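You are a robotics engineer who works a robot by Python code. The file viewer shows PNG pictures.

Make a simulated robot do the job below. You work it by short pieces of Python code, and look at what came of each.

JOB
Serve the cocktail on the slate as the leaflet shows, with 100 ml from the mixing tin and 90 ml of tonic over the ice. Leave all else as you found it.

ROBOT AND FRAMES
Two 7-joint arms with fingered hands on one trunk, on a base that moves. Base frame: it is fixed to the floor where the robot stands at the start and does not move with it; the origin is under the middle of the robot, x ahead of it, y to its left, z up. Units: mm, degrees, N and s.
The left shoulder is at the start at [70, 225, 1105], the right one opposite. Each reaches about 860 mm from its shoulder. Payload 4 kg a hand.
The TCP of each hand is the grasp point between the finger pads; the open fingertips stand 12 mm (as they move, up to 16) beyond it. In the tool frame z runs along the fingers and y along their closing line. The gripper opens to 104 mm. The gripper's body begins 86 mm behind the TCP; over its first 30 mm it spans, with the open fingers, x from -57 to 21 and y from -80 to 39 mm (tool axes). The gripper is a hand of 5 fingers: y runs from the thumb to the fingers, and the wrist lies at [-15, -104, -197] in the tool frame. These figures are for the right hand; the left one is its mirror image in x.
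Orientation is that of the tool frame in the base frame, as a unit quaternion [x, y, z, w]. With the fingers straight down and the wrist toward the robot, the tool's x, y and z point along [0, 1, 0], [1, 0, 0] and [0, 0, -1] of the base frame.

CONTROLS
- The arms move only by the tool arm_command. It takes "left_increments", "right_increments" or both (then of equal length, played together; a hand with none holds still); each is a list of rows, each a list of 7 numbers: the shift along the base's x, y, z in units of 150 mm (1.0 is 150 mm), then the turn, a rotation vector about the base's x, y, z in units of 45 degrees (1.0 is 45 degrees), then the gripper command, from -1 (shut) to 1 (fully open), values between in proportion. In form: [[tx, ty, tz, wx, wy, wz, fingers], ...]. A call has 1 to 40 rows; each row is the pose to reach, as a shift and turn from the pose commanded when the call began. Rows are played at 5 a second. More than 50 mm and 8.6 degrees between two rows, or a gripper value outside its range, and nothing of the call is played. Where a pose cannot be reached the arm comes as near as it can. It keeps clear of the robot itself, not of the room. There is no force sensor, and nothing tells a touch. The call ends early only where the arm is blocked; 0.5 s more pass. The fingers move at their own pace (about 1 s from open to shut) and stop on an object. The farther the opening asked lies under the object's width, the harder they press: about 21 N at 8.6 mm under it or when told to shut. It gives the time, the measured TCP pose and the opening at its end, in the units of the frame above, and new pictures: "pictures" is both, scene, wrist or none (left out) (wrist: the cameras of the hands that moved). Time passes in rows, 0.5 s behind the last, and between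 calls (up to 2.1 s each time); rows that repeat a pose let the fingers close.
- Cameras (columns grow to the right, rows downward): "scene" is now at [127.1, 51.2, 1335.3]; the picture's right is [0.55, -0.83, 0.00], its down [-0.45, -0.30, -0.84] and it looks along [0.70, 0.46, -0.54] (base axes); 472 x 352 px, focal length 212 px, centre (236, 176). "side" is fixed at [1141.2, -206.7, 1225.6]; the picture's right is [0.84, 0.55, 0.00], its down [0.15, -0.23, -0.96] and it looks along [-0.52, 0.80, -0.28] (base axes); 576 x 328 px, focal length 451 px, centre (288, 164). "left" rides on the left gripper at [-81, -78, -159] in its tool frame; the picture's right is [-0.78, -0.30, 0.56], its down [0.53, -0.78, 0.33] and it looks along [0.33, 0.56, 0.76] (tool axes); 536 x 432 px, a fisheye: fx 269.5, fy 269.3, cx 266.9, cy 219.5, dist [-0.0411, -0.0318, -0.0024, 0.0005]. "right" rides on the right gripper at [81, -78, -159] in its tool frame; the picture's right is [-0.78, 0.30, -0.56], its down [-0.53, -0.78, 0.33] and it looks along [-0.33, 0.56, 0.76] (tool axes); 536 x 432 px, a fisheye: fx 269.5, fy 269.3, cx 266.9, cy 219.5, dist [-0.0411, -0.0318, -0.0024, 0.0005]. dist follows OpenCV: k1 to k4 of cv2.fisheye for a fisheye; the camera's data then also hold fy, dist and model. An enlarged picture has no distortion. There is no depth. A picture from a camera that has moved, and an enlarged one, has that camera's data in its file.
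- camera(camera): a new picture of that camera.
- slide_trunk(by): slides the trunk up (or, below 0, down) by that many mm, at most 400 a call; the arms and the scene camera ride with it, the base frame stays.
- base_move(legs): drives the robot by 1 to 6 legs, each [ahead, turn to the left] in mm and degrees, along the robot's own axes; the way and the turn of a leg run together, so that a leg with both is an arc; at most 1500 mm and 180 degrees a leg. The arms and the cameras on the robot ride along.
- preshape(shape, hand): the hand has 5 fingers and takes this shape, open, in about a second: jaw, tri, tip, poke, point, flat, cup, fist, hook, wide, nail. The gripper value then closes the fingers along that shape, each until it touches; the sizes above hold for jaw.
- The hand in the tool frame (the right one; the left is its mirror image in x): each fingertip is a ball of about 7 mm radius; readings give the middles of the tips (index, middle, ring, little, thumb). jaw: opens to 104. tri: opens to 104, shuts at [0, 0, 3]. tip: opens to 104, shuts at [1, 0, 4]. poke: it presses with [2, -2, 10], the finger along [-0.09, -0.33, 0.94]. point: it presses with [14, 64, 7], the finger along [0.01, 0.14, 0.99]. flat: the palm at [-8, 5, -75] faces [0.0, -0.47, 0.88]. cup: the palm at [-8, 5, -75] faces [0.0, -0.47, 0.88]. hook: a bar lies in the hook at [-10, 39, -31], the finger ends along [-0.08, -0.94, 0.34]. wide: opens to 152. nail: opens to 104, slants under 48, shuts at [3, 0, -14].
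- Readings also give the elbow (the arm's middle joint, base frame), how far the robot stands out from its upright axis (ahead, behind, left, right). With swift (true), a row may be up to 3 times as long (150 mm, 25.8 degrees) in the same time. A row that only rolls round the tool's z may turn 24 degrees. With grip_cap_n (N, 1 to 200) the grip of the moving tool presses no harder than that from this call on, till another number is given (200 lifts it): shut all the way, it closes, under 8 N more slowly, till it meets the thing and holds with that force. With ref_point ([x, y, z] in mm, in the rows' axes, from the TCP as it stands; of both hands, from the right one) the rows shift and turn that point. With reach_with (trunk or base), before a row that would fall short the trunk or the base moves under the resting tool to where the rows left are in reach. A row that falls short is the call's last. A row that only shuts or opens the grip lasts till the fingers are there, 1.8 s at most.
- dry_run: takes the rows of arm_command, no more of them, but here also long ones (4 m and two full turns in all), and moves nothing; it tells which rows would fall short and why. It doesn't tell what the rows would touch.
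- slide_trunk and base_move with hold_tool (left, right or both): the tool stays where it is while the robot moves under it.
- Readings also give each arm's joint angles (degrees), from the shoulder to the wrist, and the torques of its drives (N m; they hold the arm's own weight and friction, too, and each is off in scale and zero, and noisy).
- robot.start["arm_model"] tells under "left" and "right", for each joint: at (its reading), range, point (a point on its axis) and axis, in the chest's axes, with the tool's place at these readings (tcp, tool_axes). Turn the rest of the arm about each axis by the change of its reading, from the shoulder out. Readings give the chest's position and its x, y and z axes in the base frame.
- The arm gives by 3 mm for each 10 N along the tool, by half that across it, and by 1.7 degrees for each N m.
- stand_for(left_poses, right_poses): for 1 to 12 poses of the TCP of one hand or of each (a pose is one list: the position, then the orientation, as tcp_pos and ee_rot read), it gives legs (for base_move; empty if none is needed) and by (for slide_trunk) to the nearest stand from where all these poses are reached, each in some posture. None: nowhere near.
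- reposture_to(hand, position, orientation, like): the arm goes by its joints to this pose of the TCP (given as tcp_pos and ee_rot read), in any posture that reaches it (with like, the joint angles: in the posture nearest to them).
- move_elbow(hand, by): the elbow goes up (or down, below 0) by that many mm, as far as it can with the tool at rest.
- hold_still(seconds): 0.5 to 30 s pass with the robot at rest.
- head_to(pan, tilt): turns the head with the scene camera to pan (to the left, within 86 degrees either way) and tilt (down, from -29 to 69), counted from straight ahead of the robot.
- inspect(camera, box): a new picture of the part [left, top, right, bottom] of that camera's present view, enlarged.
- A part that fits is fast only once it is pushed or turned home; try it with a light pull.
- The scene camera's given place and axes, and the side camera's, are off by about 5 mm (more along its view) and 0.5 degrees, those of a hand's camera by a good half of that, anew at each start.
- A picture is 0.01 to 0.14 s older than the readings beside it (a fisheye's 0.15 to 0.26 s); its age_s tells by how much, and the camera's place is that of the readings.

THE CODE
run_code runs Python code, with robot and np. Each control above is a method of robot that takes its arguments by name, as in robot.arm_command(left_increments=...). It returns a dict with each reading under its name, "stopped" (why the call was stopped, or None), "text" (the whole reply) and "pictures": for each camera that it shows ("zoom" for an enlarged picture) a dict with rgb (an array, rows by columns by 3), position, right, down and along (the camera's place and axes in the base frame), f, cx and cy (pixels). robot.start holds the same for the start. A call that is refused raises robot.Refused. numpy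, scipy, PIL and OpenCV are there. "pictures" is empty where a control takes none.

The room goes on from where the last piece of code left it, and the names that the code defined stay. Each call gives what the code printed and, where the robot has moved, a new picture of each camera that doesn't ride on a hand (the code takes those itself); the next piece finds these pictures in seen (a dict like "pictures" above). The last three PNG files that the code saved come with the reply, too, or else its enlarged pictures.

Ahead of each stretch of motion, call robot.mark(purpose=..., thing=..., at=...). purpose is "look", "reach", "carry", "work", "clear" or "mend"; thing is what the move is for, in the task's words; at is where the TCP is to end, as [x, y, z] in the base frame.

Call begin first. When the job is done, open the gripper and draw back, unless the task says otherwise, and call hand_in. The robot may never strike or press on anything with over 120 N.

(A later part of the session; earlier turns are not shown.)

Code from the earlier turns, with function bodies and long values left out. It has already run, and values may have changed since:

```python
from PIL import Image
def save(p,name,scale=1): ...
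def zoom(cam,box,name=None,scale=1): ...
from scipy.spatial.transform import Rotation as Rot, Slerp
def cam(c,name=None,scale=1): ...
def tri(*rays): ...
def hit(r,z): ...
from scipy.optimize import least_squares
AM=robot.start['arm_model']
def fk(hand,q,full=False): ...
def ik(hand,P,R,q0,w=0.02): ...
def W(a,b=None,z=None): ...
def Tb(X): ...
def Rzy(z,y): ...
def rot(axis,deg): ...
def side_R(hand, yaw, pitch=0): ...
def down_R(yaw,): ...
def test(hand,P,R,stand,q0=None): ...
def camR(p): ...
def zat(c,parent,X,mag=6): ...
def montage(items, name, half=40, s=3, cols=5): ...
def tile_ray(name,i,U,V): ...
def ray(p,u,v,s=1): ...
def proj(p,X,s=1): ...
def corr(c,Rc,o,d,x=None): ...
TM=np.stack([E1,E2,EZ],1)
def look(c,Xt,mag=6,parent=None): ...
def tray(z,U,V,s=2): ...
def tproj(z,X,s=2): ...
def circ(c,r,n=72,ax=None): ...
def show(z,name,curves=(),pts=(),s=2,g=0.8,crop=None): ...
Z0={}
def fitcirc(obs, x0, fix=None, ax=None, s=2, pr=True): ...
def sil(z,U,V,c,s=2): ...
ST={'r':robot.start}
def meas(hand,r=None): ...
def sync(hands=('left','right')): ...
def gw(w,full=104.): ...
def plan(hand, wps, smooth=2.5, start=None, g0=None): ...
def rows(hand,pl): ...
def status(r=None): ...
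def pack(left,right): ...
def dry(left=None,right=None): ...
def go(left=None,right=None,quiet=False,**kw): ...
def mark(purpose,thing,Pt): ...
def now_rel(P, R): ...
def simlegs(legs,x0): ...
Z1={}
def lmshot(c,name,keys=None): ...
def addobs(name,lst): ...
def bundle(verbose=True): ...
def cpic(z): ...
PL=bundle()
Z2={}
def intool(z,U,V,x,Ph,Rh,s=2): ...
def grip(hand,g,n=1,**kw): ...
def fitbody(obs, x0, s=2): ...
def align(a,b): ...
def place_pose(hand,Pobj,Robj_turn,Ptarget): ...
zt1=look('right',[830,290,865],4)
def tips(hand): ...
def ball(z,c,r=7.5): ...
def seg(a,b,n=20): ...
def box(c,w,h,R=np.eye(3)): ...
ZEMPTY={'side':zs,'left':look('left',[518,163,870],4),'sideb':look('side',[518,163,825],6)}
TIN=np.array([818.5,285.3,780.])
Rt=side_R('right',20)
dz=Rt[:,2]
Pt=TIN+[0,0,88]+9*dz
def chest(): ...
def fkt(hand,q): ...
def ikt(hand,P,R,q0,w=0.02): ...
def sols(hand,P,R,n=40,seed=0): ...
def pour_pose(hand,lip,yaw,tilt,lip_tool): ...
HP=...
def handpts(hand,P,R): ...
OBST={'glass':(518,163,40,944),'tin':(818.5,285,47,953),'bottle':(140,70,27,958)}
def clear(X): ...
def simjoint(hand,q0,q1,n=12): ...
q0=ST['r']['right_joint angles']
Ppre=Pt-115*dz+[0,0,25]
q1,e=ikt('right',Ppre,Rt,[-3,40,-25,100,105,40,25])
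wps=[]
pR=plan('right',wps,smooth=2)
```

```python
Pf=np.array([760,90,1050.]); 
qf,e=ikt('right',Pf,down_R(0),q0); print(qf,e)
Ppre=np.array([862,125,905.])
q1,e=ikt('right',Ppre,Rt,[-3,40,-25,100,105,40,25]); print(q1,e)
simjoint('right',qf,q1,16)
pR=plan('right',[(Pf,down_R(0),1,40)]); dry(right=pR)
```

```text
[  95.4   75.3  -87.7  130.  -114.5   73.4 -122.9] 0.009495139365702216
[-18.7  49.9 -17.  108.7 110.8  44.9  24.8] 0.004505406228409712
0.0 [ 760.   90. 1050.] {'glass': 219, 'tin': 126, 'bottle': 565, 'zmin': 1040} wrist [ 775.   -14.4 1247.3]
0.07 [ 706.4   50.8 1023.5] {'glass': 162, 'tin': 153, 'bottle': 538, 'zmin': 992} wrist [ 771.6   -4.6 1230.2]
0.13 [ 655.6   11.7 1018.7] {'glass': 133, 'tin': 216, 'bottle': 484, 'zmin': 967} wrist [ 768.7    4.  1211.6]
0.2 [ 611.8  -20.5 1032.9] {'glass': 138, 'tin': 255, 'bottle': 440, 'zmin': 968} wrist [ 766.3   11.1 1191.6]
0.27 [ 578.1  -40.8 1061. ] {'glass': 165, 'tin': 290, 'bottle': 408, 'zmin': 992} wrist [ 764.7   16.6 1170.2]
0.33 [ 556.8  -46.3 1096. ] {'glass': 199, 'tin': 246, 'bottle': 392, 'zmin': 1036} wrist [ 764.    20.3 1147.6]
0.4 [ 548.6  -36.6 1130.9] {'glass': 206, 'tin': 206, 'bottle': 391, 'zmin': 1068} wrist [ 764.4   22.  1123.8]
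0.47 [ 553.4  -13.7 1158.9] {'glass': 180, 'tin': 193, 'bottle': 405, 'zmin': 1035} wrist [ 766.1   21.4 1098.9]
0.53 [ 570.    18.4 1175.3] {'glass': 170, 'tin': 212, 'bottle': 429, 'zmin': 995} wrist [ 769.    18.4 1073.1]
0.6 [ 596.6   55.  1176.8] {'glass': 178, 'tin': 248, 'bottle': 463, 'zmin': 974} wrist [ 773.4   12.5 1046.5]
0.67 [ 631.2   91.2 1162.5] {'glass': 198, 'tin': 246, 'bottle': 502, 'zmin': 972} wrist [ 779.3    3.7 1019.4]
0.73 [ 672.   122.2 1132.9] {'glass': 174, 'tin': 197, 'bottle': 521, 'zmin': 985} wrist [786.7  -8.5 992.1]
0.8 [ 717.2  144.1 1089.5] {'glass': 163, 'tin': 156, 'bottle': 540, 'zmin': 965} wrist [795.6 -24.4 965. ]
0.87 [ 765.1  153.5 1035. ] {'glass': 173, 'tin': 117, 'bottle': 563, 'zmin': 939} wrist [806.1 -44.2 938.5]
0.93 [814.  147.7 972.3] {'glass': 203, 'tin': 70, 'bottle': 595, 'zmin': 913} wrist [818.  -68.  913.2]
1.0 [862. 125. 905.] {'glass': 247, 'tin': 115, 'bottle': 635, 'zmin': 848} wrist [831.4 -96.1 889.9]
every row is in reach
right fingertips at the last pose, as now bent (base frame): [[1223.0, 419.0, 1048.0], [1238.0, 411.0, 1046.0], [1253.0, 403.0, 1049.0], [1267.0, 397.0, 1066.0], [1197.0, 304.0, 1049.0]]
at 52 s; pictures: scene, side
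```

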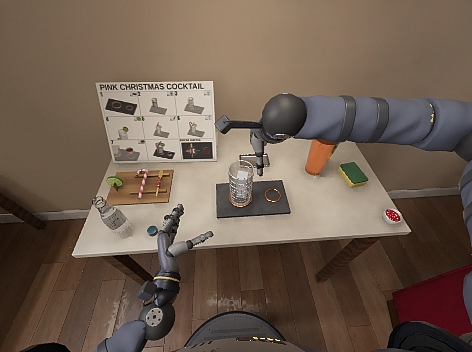

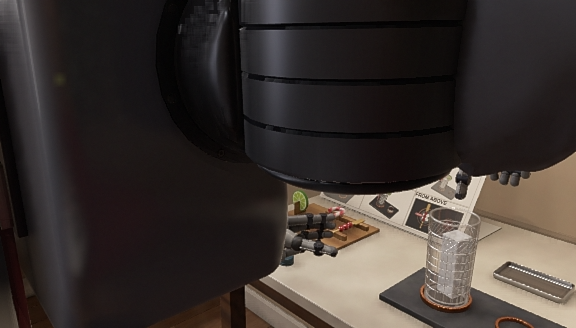

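```python
from scipy.optimize import minimize
from scipy.interpolate import CubicSpline
import time
def fast_fk(hand,Q):
    m=AM[hand]; n=len(Q); R=np.tile(np.eye(3),(n,1,1)); t=np.zeros((n,3)); pts=[]
    for i in range(7):
        p=np.array(m['point'][i]); a=np.array(m['axis'][i]); a=a/np.linalg.norm(a)
        pts.append(R@p+t); Ri=Rot.from_rotvec(np.outer(np.radians(Q[:,i]-m['at'][i]),a)).as_matrix()
        t=np.einsum('nij,nj->ni',R,p-Ri@p)+t; R=R@Ri
    c,A=chest()
    return c+(R@np.array(m['tcp'])+t)@A.T, A@R@np.array(m['tool_axes']).T, c+np.stack(pts,1)@A.T
def optpath(hand,qa,qb,margin=75,nv=3,n=30):
    qa=np.array(qa,float); qb=np.array(qb,float); rg=np.array(AM[hand]['range']); tv=np.linspace(0,1,nv+2); ts=np.linspace(0,1,n)
    H=HP*([1,1,1] if hand=='right' else [-1,1,1])
    def path(x): return CubicSpline(tv,np.vstack([qa,x.reshape(nv,7),qb]),bc_type='natural')(ts)
    def f(x):
        Q=path(x); P,R,pts=fast_fk(hand,Q)
        dr=Rot.from_matrix(R[1:]@R[:-1].transpose(0,2,1)).as_rotvec()
        X=P[:,None]+np.einsum('nij,kj->nki',R,H); r=[np.degrees(dr).ravel()/8,np.diff(P,axis=0).ravel()/35,np.diff(pts[:,5],axis=0).ravel()/45,np.diff(Q,axis=0).ravel()/25]
        mg=margin*np.minimum(1,0.7+3*np.minimum(ts,1-ts))[:,None]
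        for k,(a,b,rr,zt_) in OBST.items():
            d=np.hypot(np.maximum(np.hypot(X[...,0]-a,X[...,1]-b)-rr,0),np.maximum(X[...,2]-zt_,0)); r.append(np.maximum(mg-d,0).ravel()/15)
        r.append(np.maximum(845-X[...,2],0).ravel()/10)
        r.append((np.maximum(Q-(rg[:,1]-12),0)+np.maximum(rg[:,0]+12-Q,0)).ravel()/4)
        return np.concatenate(r)
    s=least_squares(f,np.array([qa*(1-t)+qb*t for t in tv[1:-1]]).ravel(),max_nfev=60)
    Q=path(s.x); return Q,fast_fk(hand,Q)
Ppre=np.array([858,150,893.])
q1,e=ikt('right',Ppre,Rt,[-3,40,-25,100,105,40,25])
Q,(PP,RR,pts)=optpath('right',q0,q1)
for i in range(0,30,2): print(Q[i],PP[i],clear(handpts('right',PP[i],RR[i])))
wps=[(PP[i],RR[i],1,46,8.4) for i in range(1,29)]+[(Ppre,Rt,1,46,8.4)]
pR=plan('right',wps,smooth=2); print(len(pR))
if len(pR)<=40: dry(right=pR)
```

```text
[  91.4   35.   -91.8  115.9 -126.3   82.6  -97.1] [ 558.2  150.  1010.3] {'glass': 60, 'tin': 194, 'bottle': 370, 'zmin': 1000}
[  92.2   38.7  -90.2  110.6 -107.8   88.5  -94.1] [ 600.7  123.4 1002.8] {'glass': 61, 'tin': 155, 'bottle': 409, 'zmin': 976}
[ 91.6  42.  -88.  105.5 -89.5  94.  -90.5] [ 620.2   84.7 1009.7] {'glass': 86, 'tin': 173, 'bottle': 436, 'zmin': 967}
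[ 88.5  44.8 -84.9 101.2 -71.6  98.4 -85.8] [ 618.9   43.3 1027.2] {'glass': 115, 'tin': 207, 'bottle': 442, 'zmin': 972}
[ 81.5  46.6 -80.3  97.9 -54.4 101.5 -79.3] [ 605.3    6.3 1050. ] {'glass': 151, 'tin': 236, 'bottle': 446, 'zmin': 989}
[ 70.6  47.4 -74.3  95.6 -37.9 103.  -70.9] [ 591.   -19.6 1074.4] {'glass': 167, 'tin': 216, 'bottle': 440, 'zmin': 1019}
[ 57.6  47.3 -67.7  94.4 -21.9 103.5 -60.7] [ 587.   -29.3 1097.8] {'glass': 114, 'tin': 175, 'bottle': 443, 'zmin': 1023}
[ 44.4  46.5 -61.1  94.1  -6.1 103.4 -48.9] [ 597.9  -23.3 1115.1] {'glass': 88, 'tin': 155, 'bottle': 463, 'zmin': 955}
[ 32.7  45.  -55.5  94.5   9.4 103.2 -35.9] [ 622.9   -7.1 1123.3] {'glass': 111, 'tin': 176, 'bottle': 465, 'zmin': 913}
[ 22.8  43.4 -50.6  95.5  24.9 102.2 -22.4] [ 658.4   15.9 1120.5] {'glass': 150, 'tin': 209, 'bottle': 463, 'zmin': 900}
[ 14.5  42.1 -46.   96.8  40.4  98.9  -9.7] [ 700.9   44.7 1104.5] {'glass': 185, 'tin': 226, 'bottle': 476, 'zmin': 887}
[  7.3  41.6 -41.1  98.3  55.9  92.2   1.3] [ 747.5   78.8 1073.6] {'glass': 184, 'tin': 177, 'bottle': 501, 'zmin': 871}
[  1.   42.2 -35.5  99.8  71.4  81.3   9.8] [ 794.  114. 1027.] {'glass': 196, 'tin': 127, 'bottle': 539, 'zmin': 865}
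[ -4.7  43.8 -29.5 101.3  86.9  67.2  16.3] [832.6 140.  970.1] {'glass': 219, 'tin': 99, 'bottle': 587, 'zmin': 866}
[-10.   45.8 -23.1 102.9 102.5  51.2  21.6] [854.6 150.6 915.1] {'glass': 236, 'tin': 92, 'bottle': 630, 'zmin': 854}
43
at 52 s; pictures: none, as the robot has not moved
```

```python
wps=[(PP[i],RR[i],1,46,9.6) for i in range(1,29)]+[(Ppre,Rt,1,40,9.6)]
pR=plan('right',wps,smooth=2.5); print(len(pR))
d=dry(right=pR)
if 'short' not in d['text']:
    go(right=pR,swift=True)
    z=look('right',TIN+[0,0,90],2); show(z,'a',[circ([TIN[0],TIN[1],953],46),circ([TIN[0],TIN[1],783],32.7)])
```

```text
38
every row is in reach
right fingertips at the last pose, as now bent (base frame): [[1381.0, 400.0, 900.0], [1378.0, 402.0, 883.0], [1374.0, 399.0, 866.0], [1373.0, 382.0, 851.0], [1264.0, 390.0, 894.0]]
t 60.1 stopped None
left [379.5  24.7 905.8] err [-0.5 -0.3  0.8] [ 0.1  0.  -0.2] w 98.4 q [-22.5, 31.7, -39.7, 122.9, 91.9, 41.4, 7.2] elbow [  84.  -392.1  933.9]
right [858.1 150.6 892.7] err [ 0.1  0.6 -0.3] [-0.  -0.  -0.4] w 96.4 q [9.6, 63.3, -55.7, 104.0, 119.8, 63.0, 34.8] elbow [ 984.6 -276.5 1047.5]
at 60 s; pictures: scene, side, a.png
```

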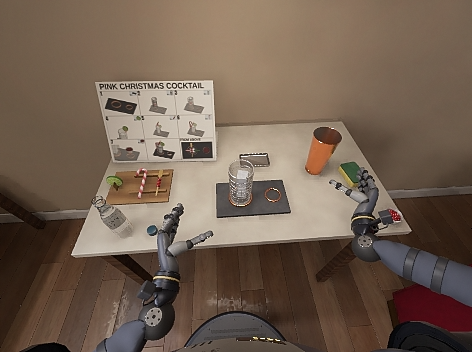

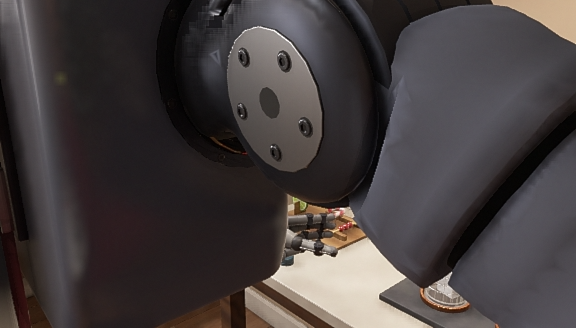

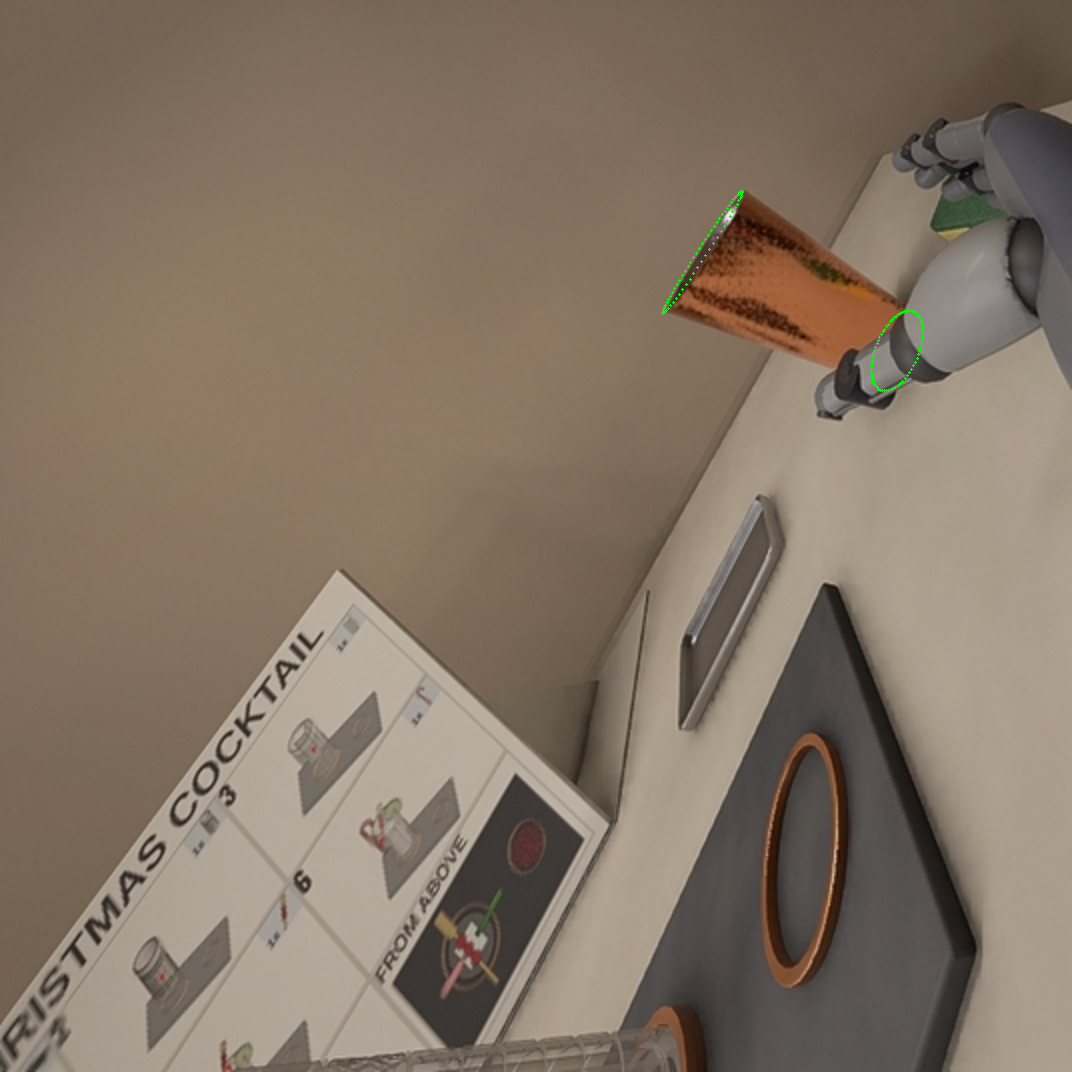

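```python
LM={k:PL[k] for k in PL}
ks=['slFL','slFR','slNL','slNR','leafBR','leafTR','leafTL','brdFR','brdNR','brdNL','brdFL','tblNL','tblNR']
pl3=lmshot('left','m3left',ks); pr3=lmshot('right','m3right',ks); ps3=lmshot('scene','m3scene',ks)
```

```text
at 65 s; pictures: m3left.png, m3right.png, m3scene.png
```

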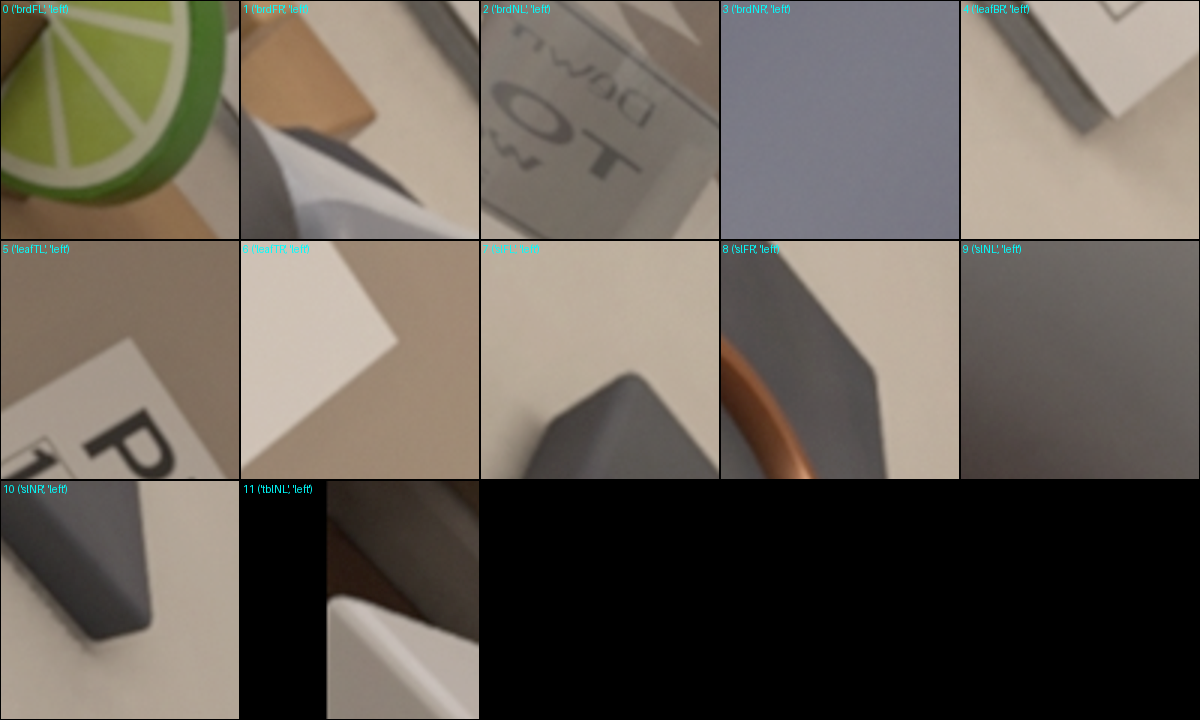

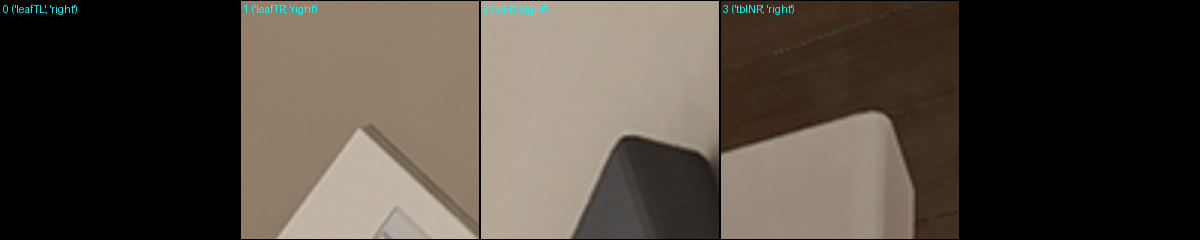

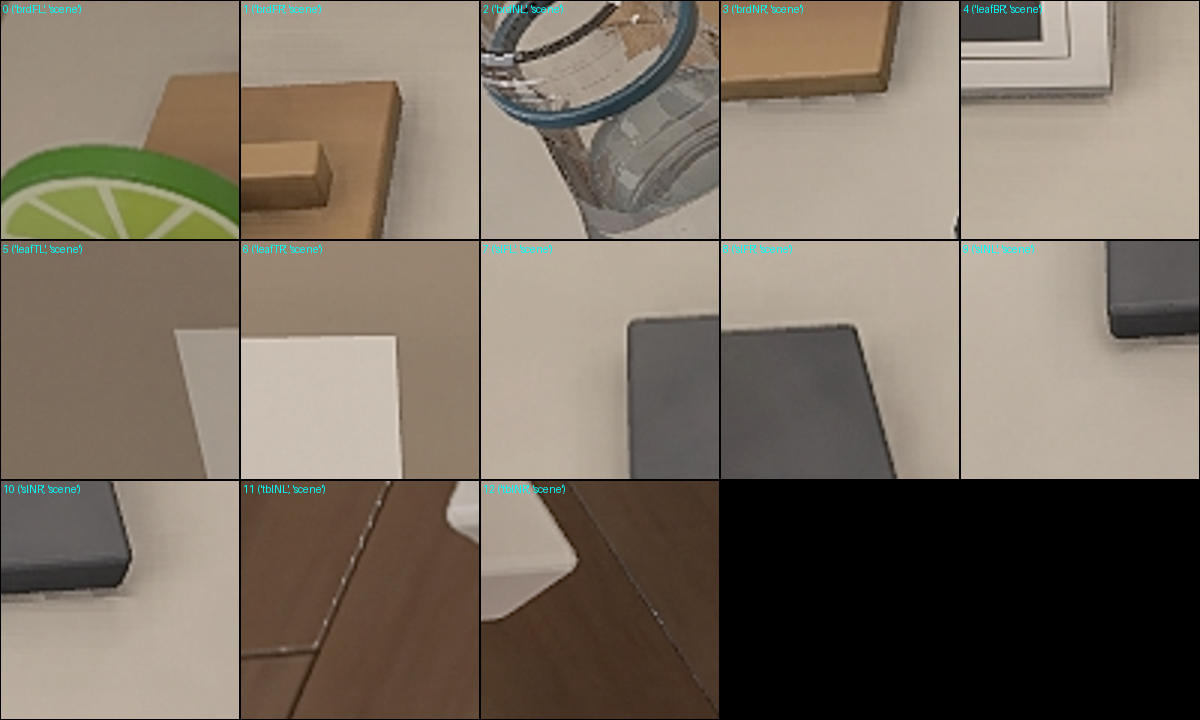

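```python
addobs('m3left',[(1,377,116),(4,1117,118),(5,130,337),(6,398,341),(7,634,371),(8,876,373),(10,151,625)])
addobs('m3right',[(1,360,128),(2,624,133),(3,878,108)])
addobs('m3scene',[(0,171,75),(1,398,82),(3,889,72),(4,1110,88),(5,174,329),(6,396,336),(7,627,319),(8,856,324),(9,1108,305),(10,133,557),(12,580,561)])
PL=bundle()
zs=look('scene',[518,163,870],5,ps3); zs['shot']='m3scene'; show(zs,'a')
zl=look('left',[518,163,875],4,pl3); zl['shot']='m3left'; show(zl,'b')
zl2=look('left',[518,163,925],6,pl3); zl2['shot']='m3left'; show(zl2,'c')
```

```text
scene [-2.22, 0.78, -8.5, -0.53, -0.13, -0.14]
side [-1.61, 0.96, 0.77, -0.09, 0.09, 0.02]
left [-0.16, -0.4, 3.93, -0.22, -0.25, 0.19]
right [-0.16, -0.02, 1.57, -0.06, -0.07, 0.22]
m0left [0.42, 0.06, -0.04, -0.04, -0.0, -0.03]
m0right [0.05, -0.63, 0.29, 0.03, -0.02, 0.03]
m0scene [-0.17, -0.02, -0.12, -0.01, 0.0, 0.01]
m0side [-0.0, 0.0, 0.0, -0.0, 0.0, 0.0]
m1scene [0.51, -0.27, 0.26, 0.01, 0.0, -0.01]
m2right [0.29, 0.76, -0.38, -0.04, 0.0, 0.01]
m2scene [-0.24, 0.13, -0.04, -0.01, -0.01, -0.01]
m3left [-0.46, -0.16, 0.35, 0.01, -0.03, 0.05]
m3right [-0.38, -0.14, 0.21, 0.0, 0.01, -0.01]
m3scene [-0.3, 0.23, -0.29, -0.01, -0.01, 0.01]
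brdFL [ 45.5 318.9 787.3] [('1sc', 0.9)]
brdFR [265.4 317.5 787.3] [('1sc', 0.9)]
brdNL [ 46.1 169.2 787.3] []
brdNR [265.8 168.1 787.3] [('0si', 1.0), ('1sc', 1.1), ('2sc', 1.3), ('3sc', 1.1)]
cap [230.8  60.4 795.2] [('0ri', 1.0), ('1sc', 1.6)]
ice [589.7 343.5 887.8] []
leafBR [436.7 353.1 785.5] [('0le', 1.2), ('0ri', 1.4), ('0sc', 1.2), ('3sc', 0.8)]
leafTL [  23.9  520.9 1045.7] []
leafTR [ 443.5  502.5 1045.7] []
slFL [433.6 232.5 791.3] []
slFR [682.5 232.9 791.4] [('0ri', 1.1), ('2ri', 1.0)]
slNL [433.8  94.  791.2] [('1sc', 1.0), ('2ri', 1.5), ('3sc', 1.3)]
slNR [682.7  94.4 791.4] [('2ri', 1.1)]
tblNL [ -0.1   2.5 778.8] []
tblNR [1057.2    5.7  778.9] []
at 68 s; pictures: a.png, b.png, c.png
```

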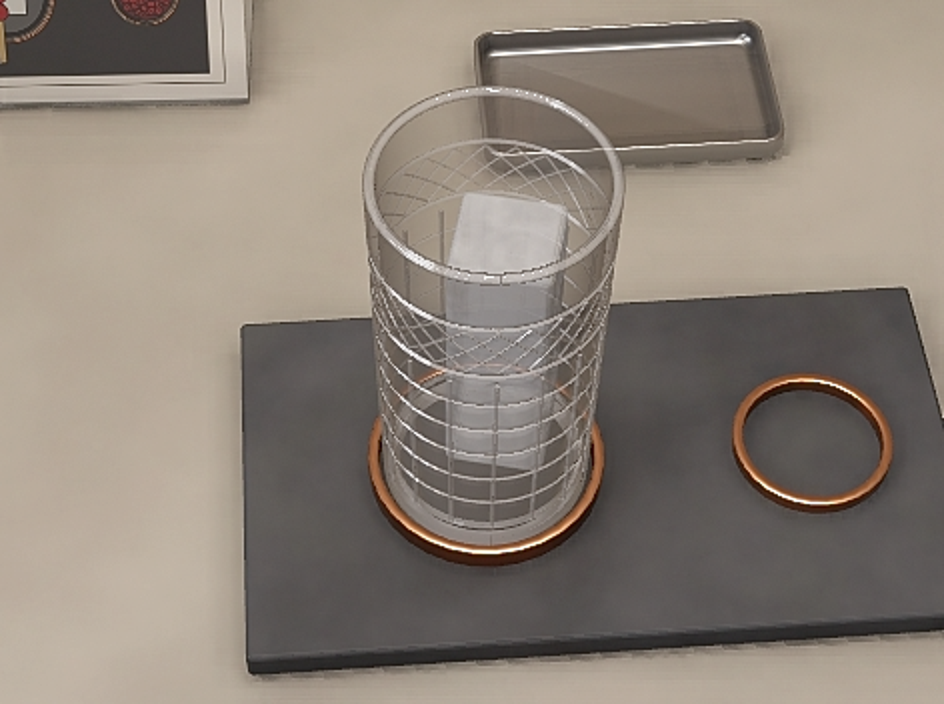

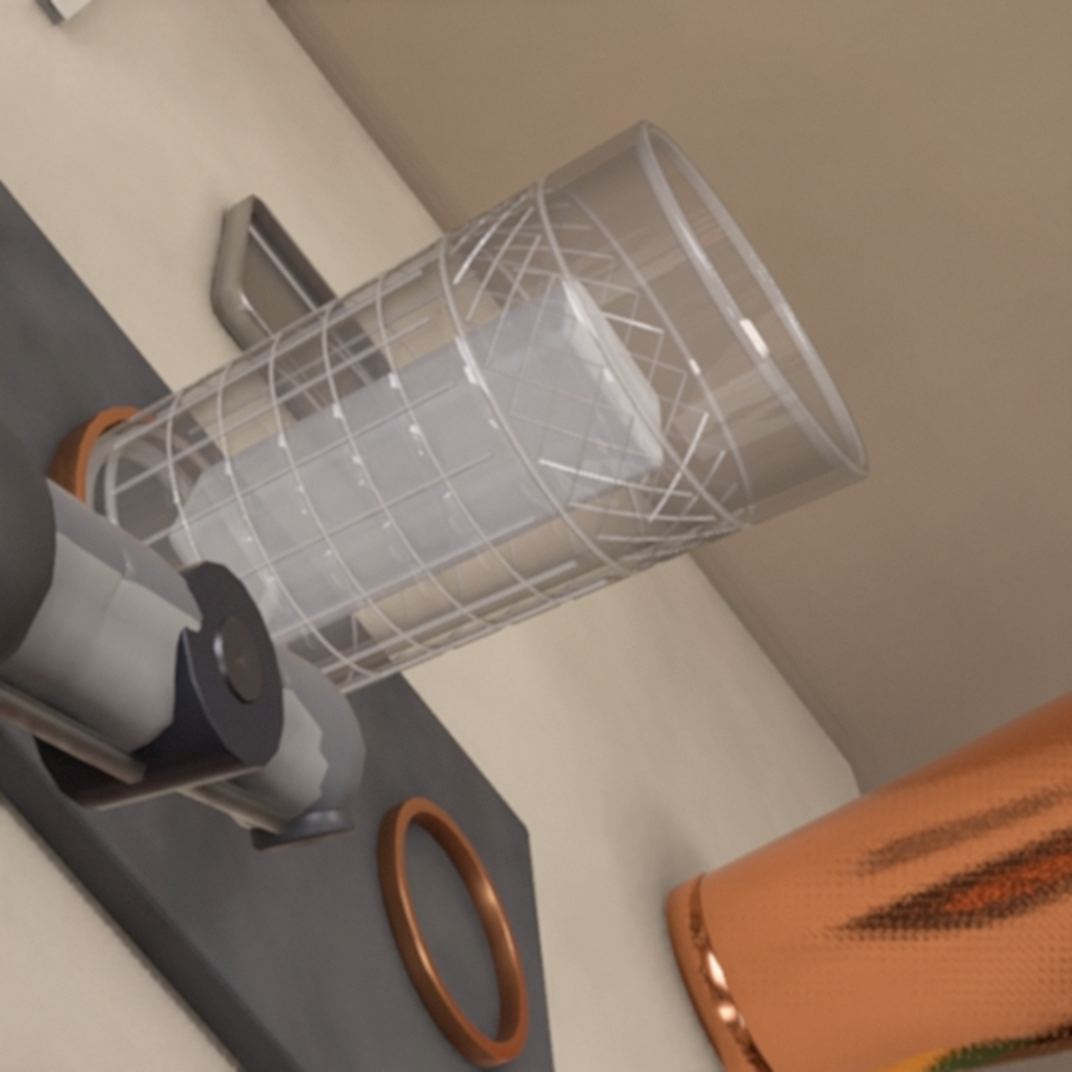

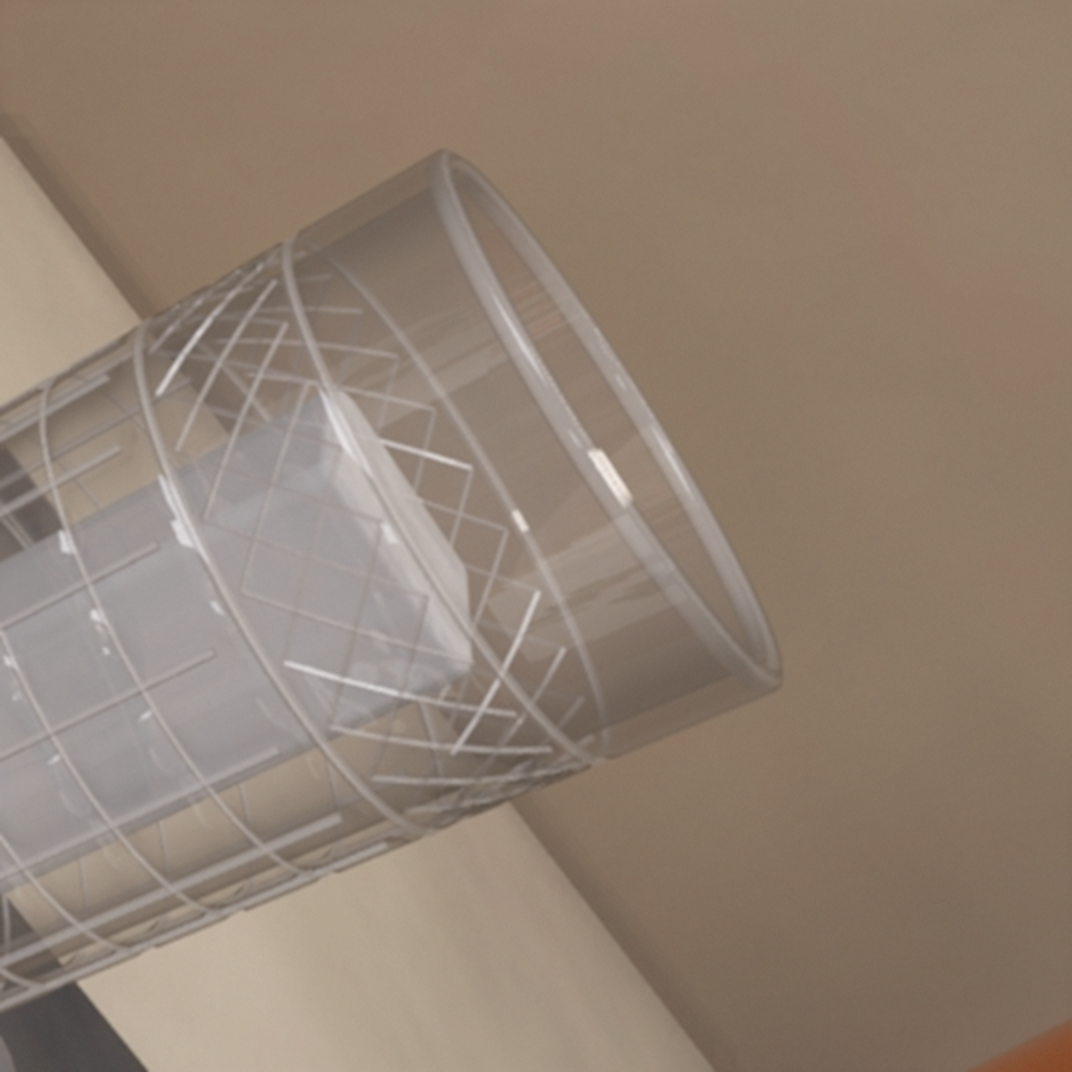

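```python
rim=fitcirc([(zs,[(368,185),(405,115),(490,92),(575,116),(620,183),(585,253),(497,280),(405,254)]),(zl2,[(445,165),(478,275),(540,375),(610,477),(690,590),(770,675),(735,560),(660,435),(560,287),(490,193)])],[518,163,942,37])
G=rim[:2].copy()
print('outer',sil(zl2,432,154,G),sil(zl2,765,695,G),sil(zl2,310,224,G),sil(zl2,630,750,G))
print('inner',sil(zl2,425,194,G),sil(zl2,720,672,G),sil(zl2,340,242,G),sil(zl2,625,712,G))
zg=Z0['gbot','side']
rim0=fitcirc([(Z0['gtop','side'],[(316,150),(400,80),(528,61),(645,71),(740,95),(838,182),(760,246),(645,258),(490,250),(370,212)]),(Z0['glass','scene'],[(390,165),(430,130),(490,120),(560,133),(597,170),(560,202),(500,211),(430,200)]),(Z2['glass','scene'],[(327,225),(372,137),(480,96),(560,121),(603,195),(565,277),(476,322),(385,312)])],[376,82,932,35])
G0=rim0[:2]
print('outer0',sil(zg,327,50,G0),sil(zg,836,60,G0),sil(zg,327,300,G0),sil(zg,815,310,G0),sil(zg,327,470,G0),sil(zg,803,480,G0))
im=Image.fromarray(zg['rgb']).convert('L'); a=np.array(im).astype(float)
a=np.clip((a-a.mean())*4+128,0,255).astype(np.uint8); Image.fromarray(a).crop((140,0,440,328)).resize((1200,1312),Image.BICUBIC).save('a.png')
print('ice top',tri(tray(zs,463,192),tray(zl2,333,388)),tri(tray(zs,555,267),tray(zl2,470,660)))
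zb_=ZEMPTY['sideb']; print('ice bottom',tri(tray(zb_,646,520),tray(zs,538,472)),tri(tray(zb_,473,412),tray(zs,450,458)))
for pts in ([(300,310),(380,490),(470,625),(560,735)],[(150,400),(183,535),(260,660),(340,770)],[(45,440),(67,542),(150,700),(240,822)]):
    fitcirc([(zl2,pts)],[G[0],G[1],hit(tray(zl2,*pts[1]),0)[2]+ (915 if pts[0][0]==300 else 890 if pts[0][0]==150 else 875),38],fix=[0,1,3])
```

```text
[517.6 163.8 942.2  37.2] rms px 2.8
outer (np.float64(941.0), 38.8) (np.float64(940.5), 38.8) (np.float64(921.7), 38.5) (np.float64(922.4), 38.3)
inner (np.float64(937.2), 34.6) (np.float64(937.2), 34.4) (np.float64(923.8), 34.4) (np.float64(924.2), 34.1)
[374.6  80.6 929.5  37.2] rms px 1.4
outer0 (np.float64(854.0), 37.3) (np.float64(858.1), 37.0) (np.float64(812.5), 36.2) (np.float64(817.0), 36.0) (np.float64(783.6), 35.5) (np.float64(788.4), 35.6)
ice top (array([511.6, 189.5, 908.4]), [0.3, 0.3]) (array([537.5, 156.6, 908.7]), [0.5, 0.5])
ice bottom (array([535.3, 150.9, 806. ]), [0.6, 0.6]) (array([505.3, 158.1, 806.1]), [0.0, 0.0])
[517.6 163.8 918.6  38. ] rms px 2.0
[517.6 163.8 894.1  38. ] rms px 6.1
[517.6 163.8 878.8  38. ] rms px 2.9
at 68 s; pictures: a.png
```

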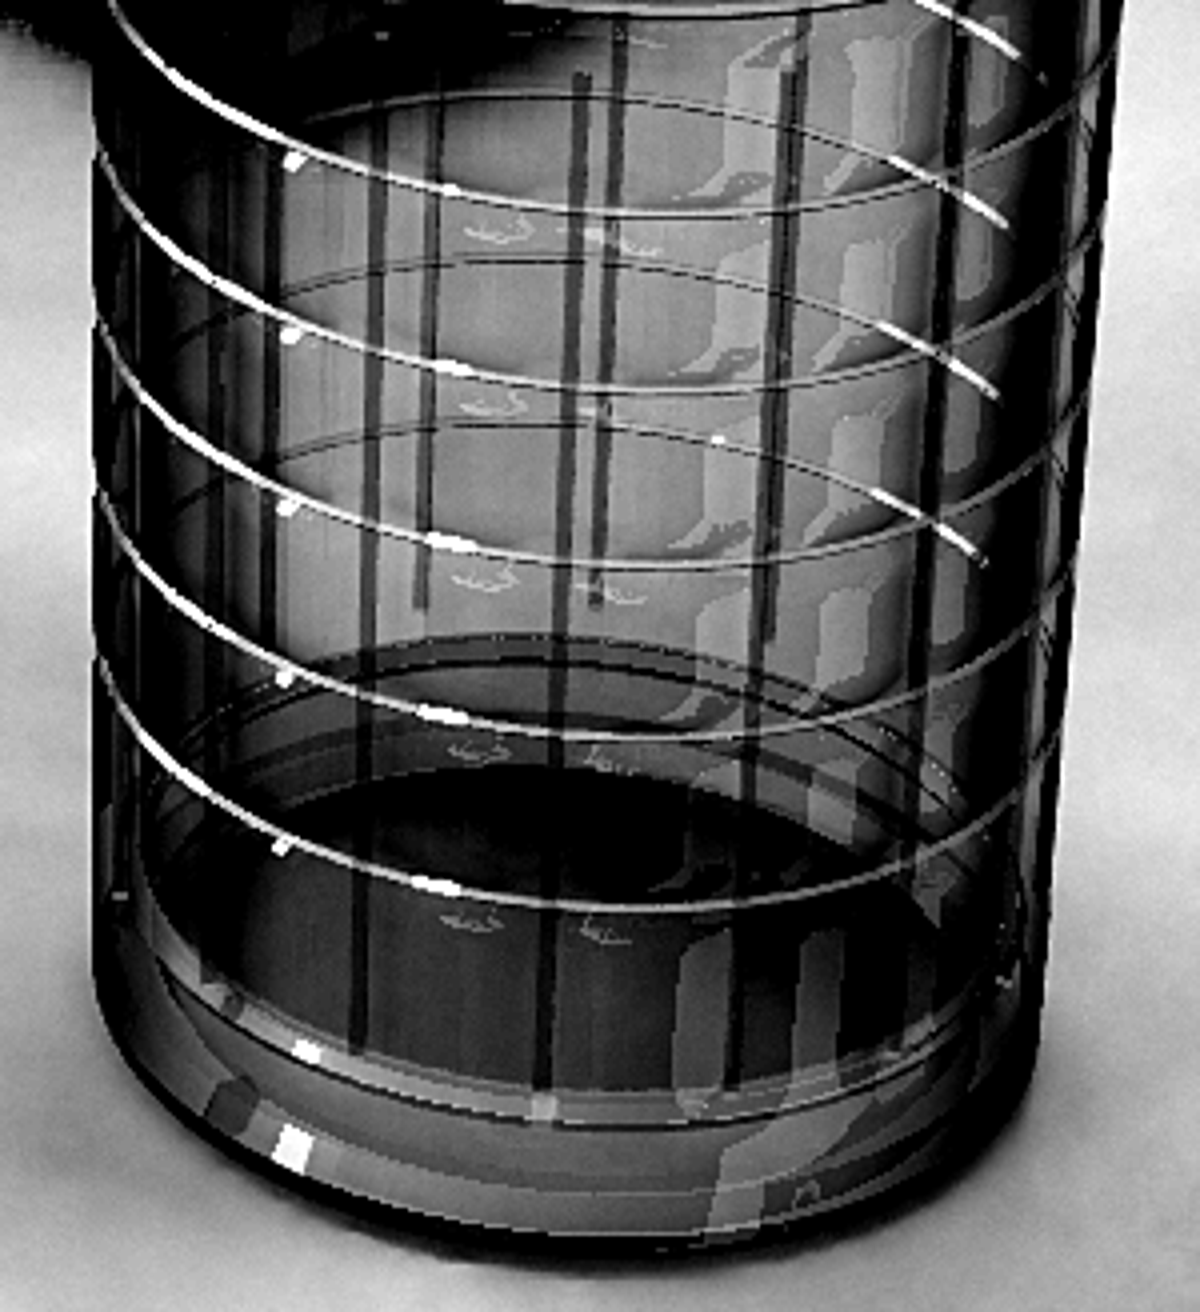

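```python
tr=fitcirc([(Z1['tin'],[(407,184),(440,162),(495,156),(555,168),(586,194),(555,214),(495,219),(440,207)]),(zt1,[(563,310),(580,243),(645,210),(730,243),(795,313),(760,573),(700,556)]),(Z2['tin','scene'],[(397,143),(425,96),(495,78),(420,199),(465,229)])],[830,290,955,45])
TIN=np.array([tr[0]+0.4,tr[1]+0.4,779.5]); Pt=TIN+[0,0,88]+9*dz
mark('reach','mixing tin',Pt)
pR=plan('right',[(Pt-75*dz+[0,0,2],Rt,1,26),(Pt,Rt,1,18)],smooth=2.5)
d=dry(right=pR)
if 'short' not in d['text']: go(right=pR)
z=look('scene',TIN+[0,0,90],4); show(z,'a',[circ([TIN[0],TIN[1],953],46),circ([TIN[0],TIN[1],868],38.5)])
z=look('left',TIN+[0,0,90],4); show(z,'b',[circ([TIN[0],TIN[1],953],46),circ([TIN[0],TIN[1],868],38.5)])
```

```text
[818.4 283.6 953.   45.9] rms px 1.4
every row is in reach
right fingertips at the last pose, as now bent (base frame): [[1378.0, 549.0, 874.0], [1379.0, 550.0, 857.0], [1380.0, 546.0, 840.0], [1379.0, 527.0, 825.0], [1262.0, 539.0, 868.0]]
t 70.9 stopped None
left [379.5  24.7 905.8] err [-0.5 -0.3  0.8] [ 0.1  0.  -0.2] w 98.4 q [-22.5, 31.7, -39.7, 123.1, 92.1, 41.4, 6.9] elbow [  81.9 -393.   933.9]
right [814.1 292.6 868.7] err [-1.6  0.1  1.2] [ 0.1 -0.  -0.4] w 96.4 q [28.4, 41.8, -58.0, 77.1, 120.5, 50.7, 30.0] elbow [ 905.9 -182.   984.3]
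at 72 s; pictures: scene, side, a.png, b.png
```

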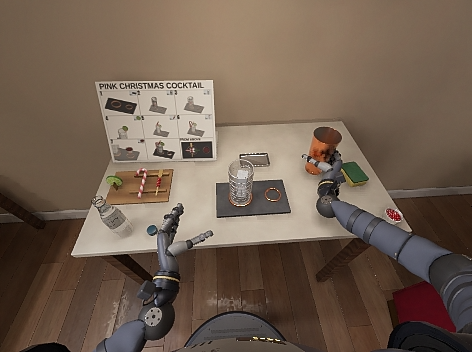

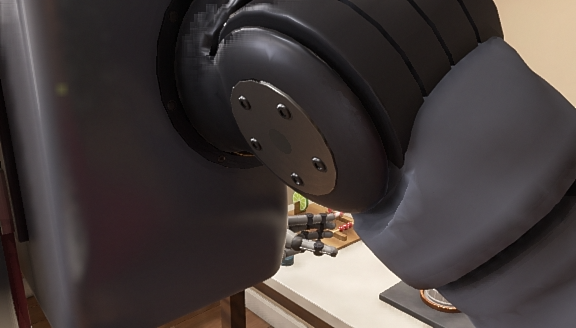

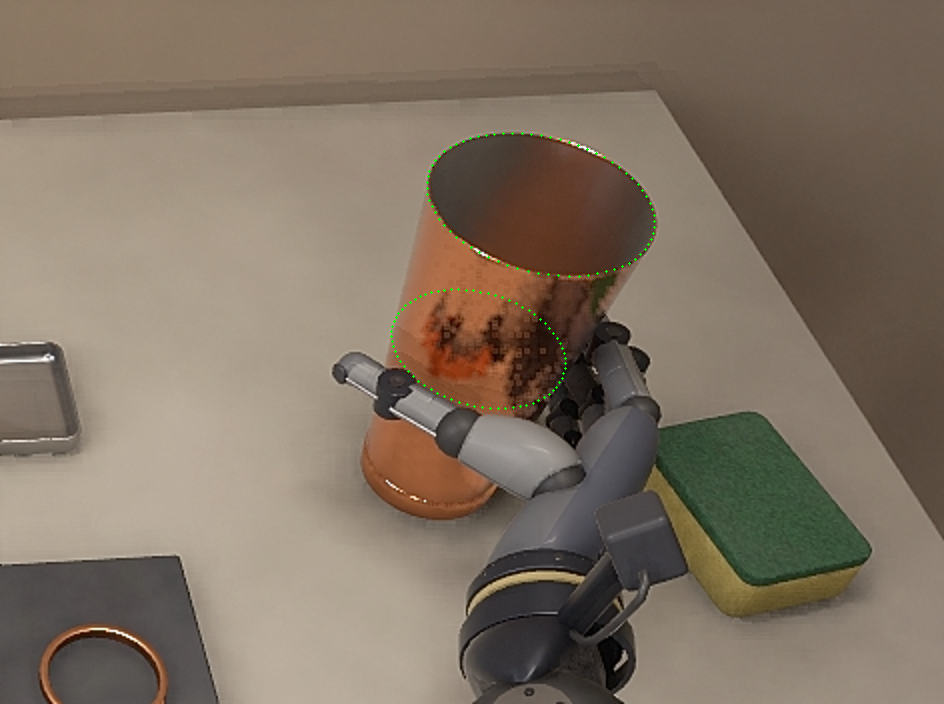

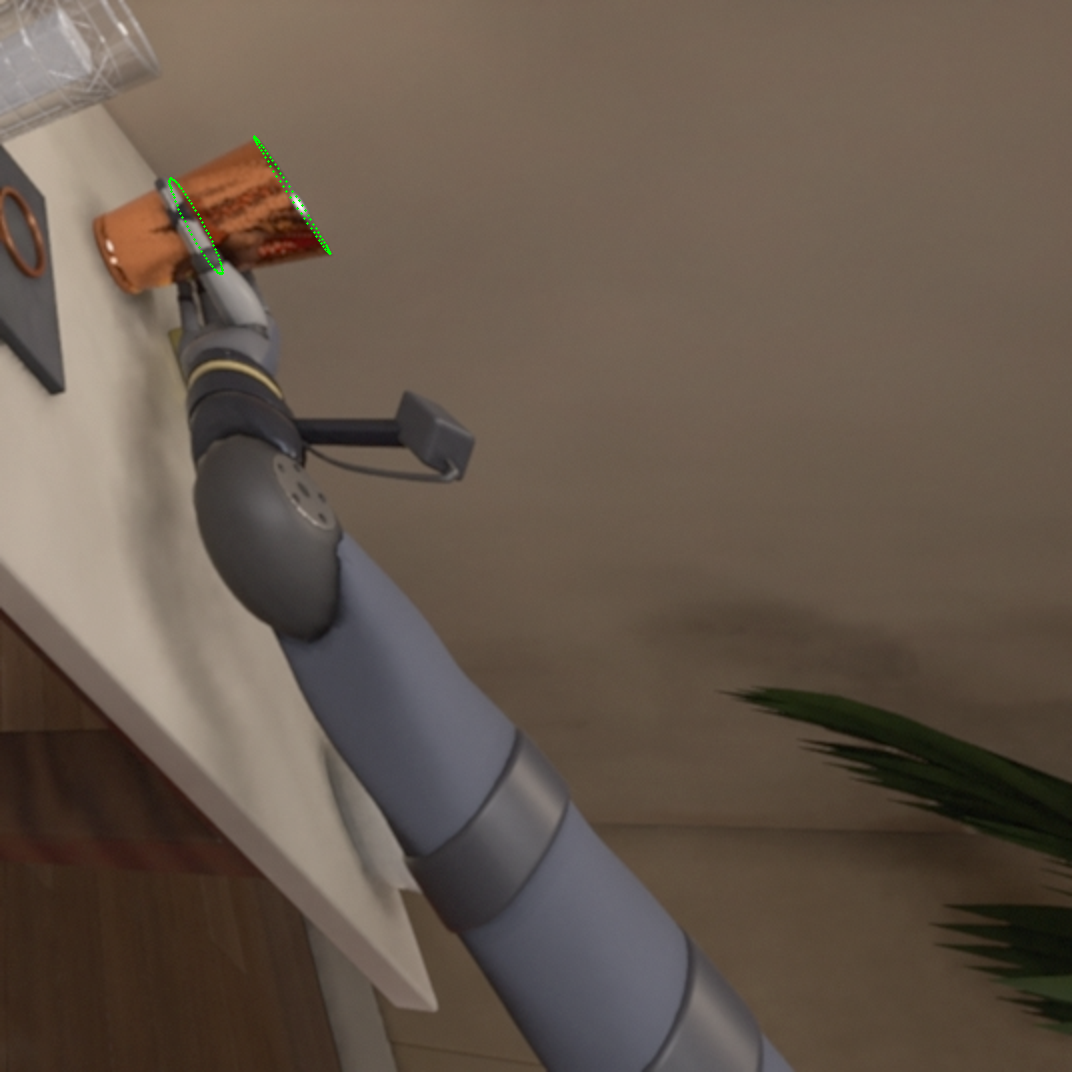

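```python
grip('right',gw(48)); print(ST['r']['right_fingertips'])
z=look('scene',TIN+[0,0,90],4); show(z,'a',[circ([TIN[0],TIN[1],953],46),circ([TIN[0],TIN[1],783],32.7)])
cam('right','b.png',2)
```

```text
t 74.7 stopped None
left [379.2  24.6 905.8] err [-0.8 -0.4  0.8] [ 0.2 -0.1 -0.1] w 98.4 q [-22.5, 31.7, -39.7, 123.1, 92.1, 41.4, 7.0] elbow [  81.9 -393.   933.9]
right [814.6 292.6 867.1] err [-1.1  0.2 -0.4] [-0.  -0.  -0.4] w 66.5 q [28.4, 41.8, -58.0, 77.1, 120.5, 50.8, 29.9] elbow [ 905.9 -182.   984.3]
[[5.9, 42.2, 3.3], [-10.9, 41.0, 3.8], [-28.1, 40.0, 0.2], [-42.5, 40.5, -12.0], [0.7, -41.0, 2.9]]
at 75 s; pictures: scene, side, a.png, b.png
```

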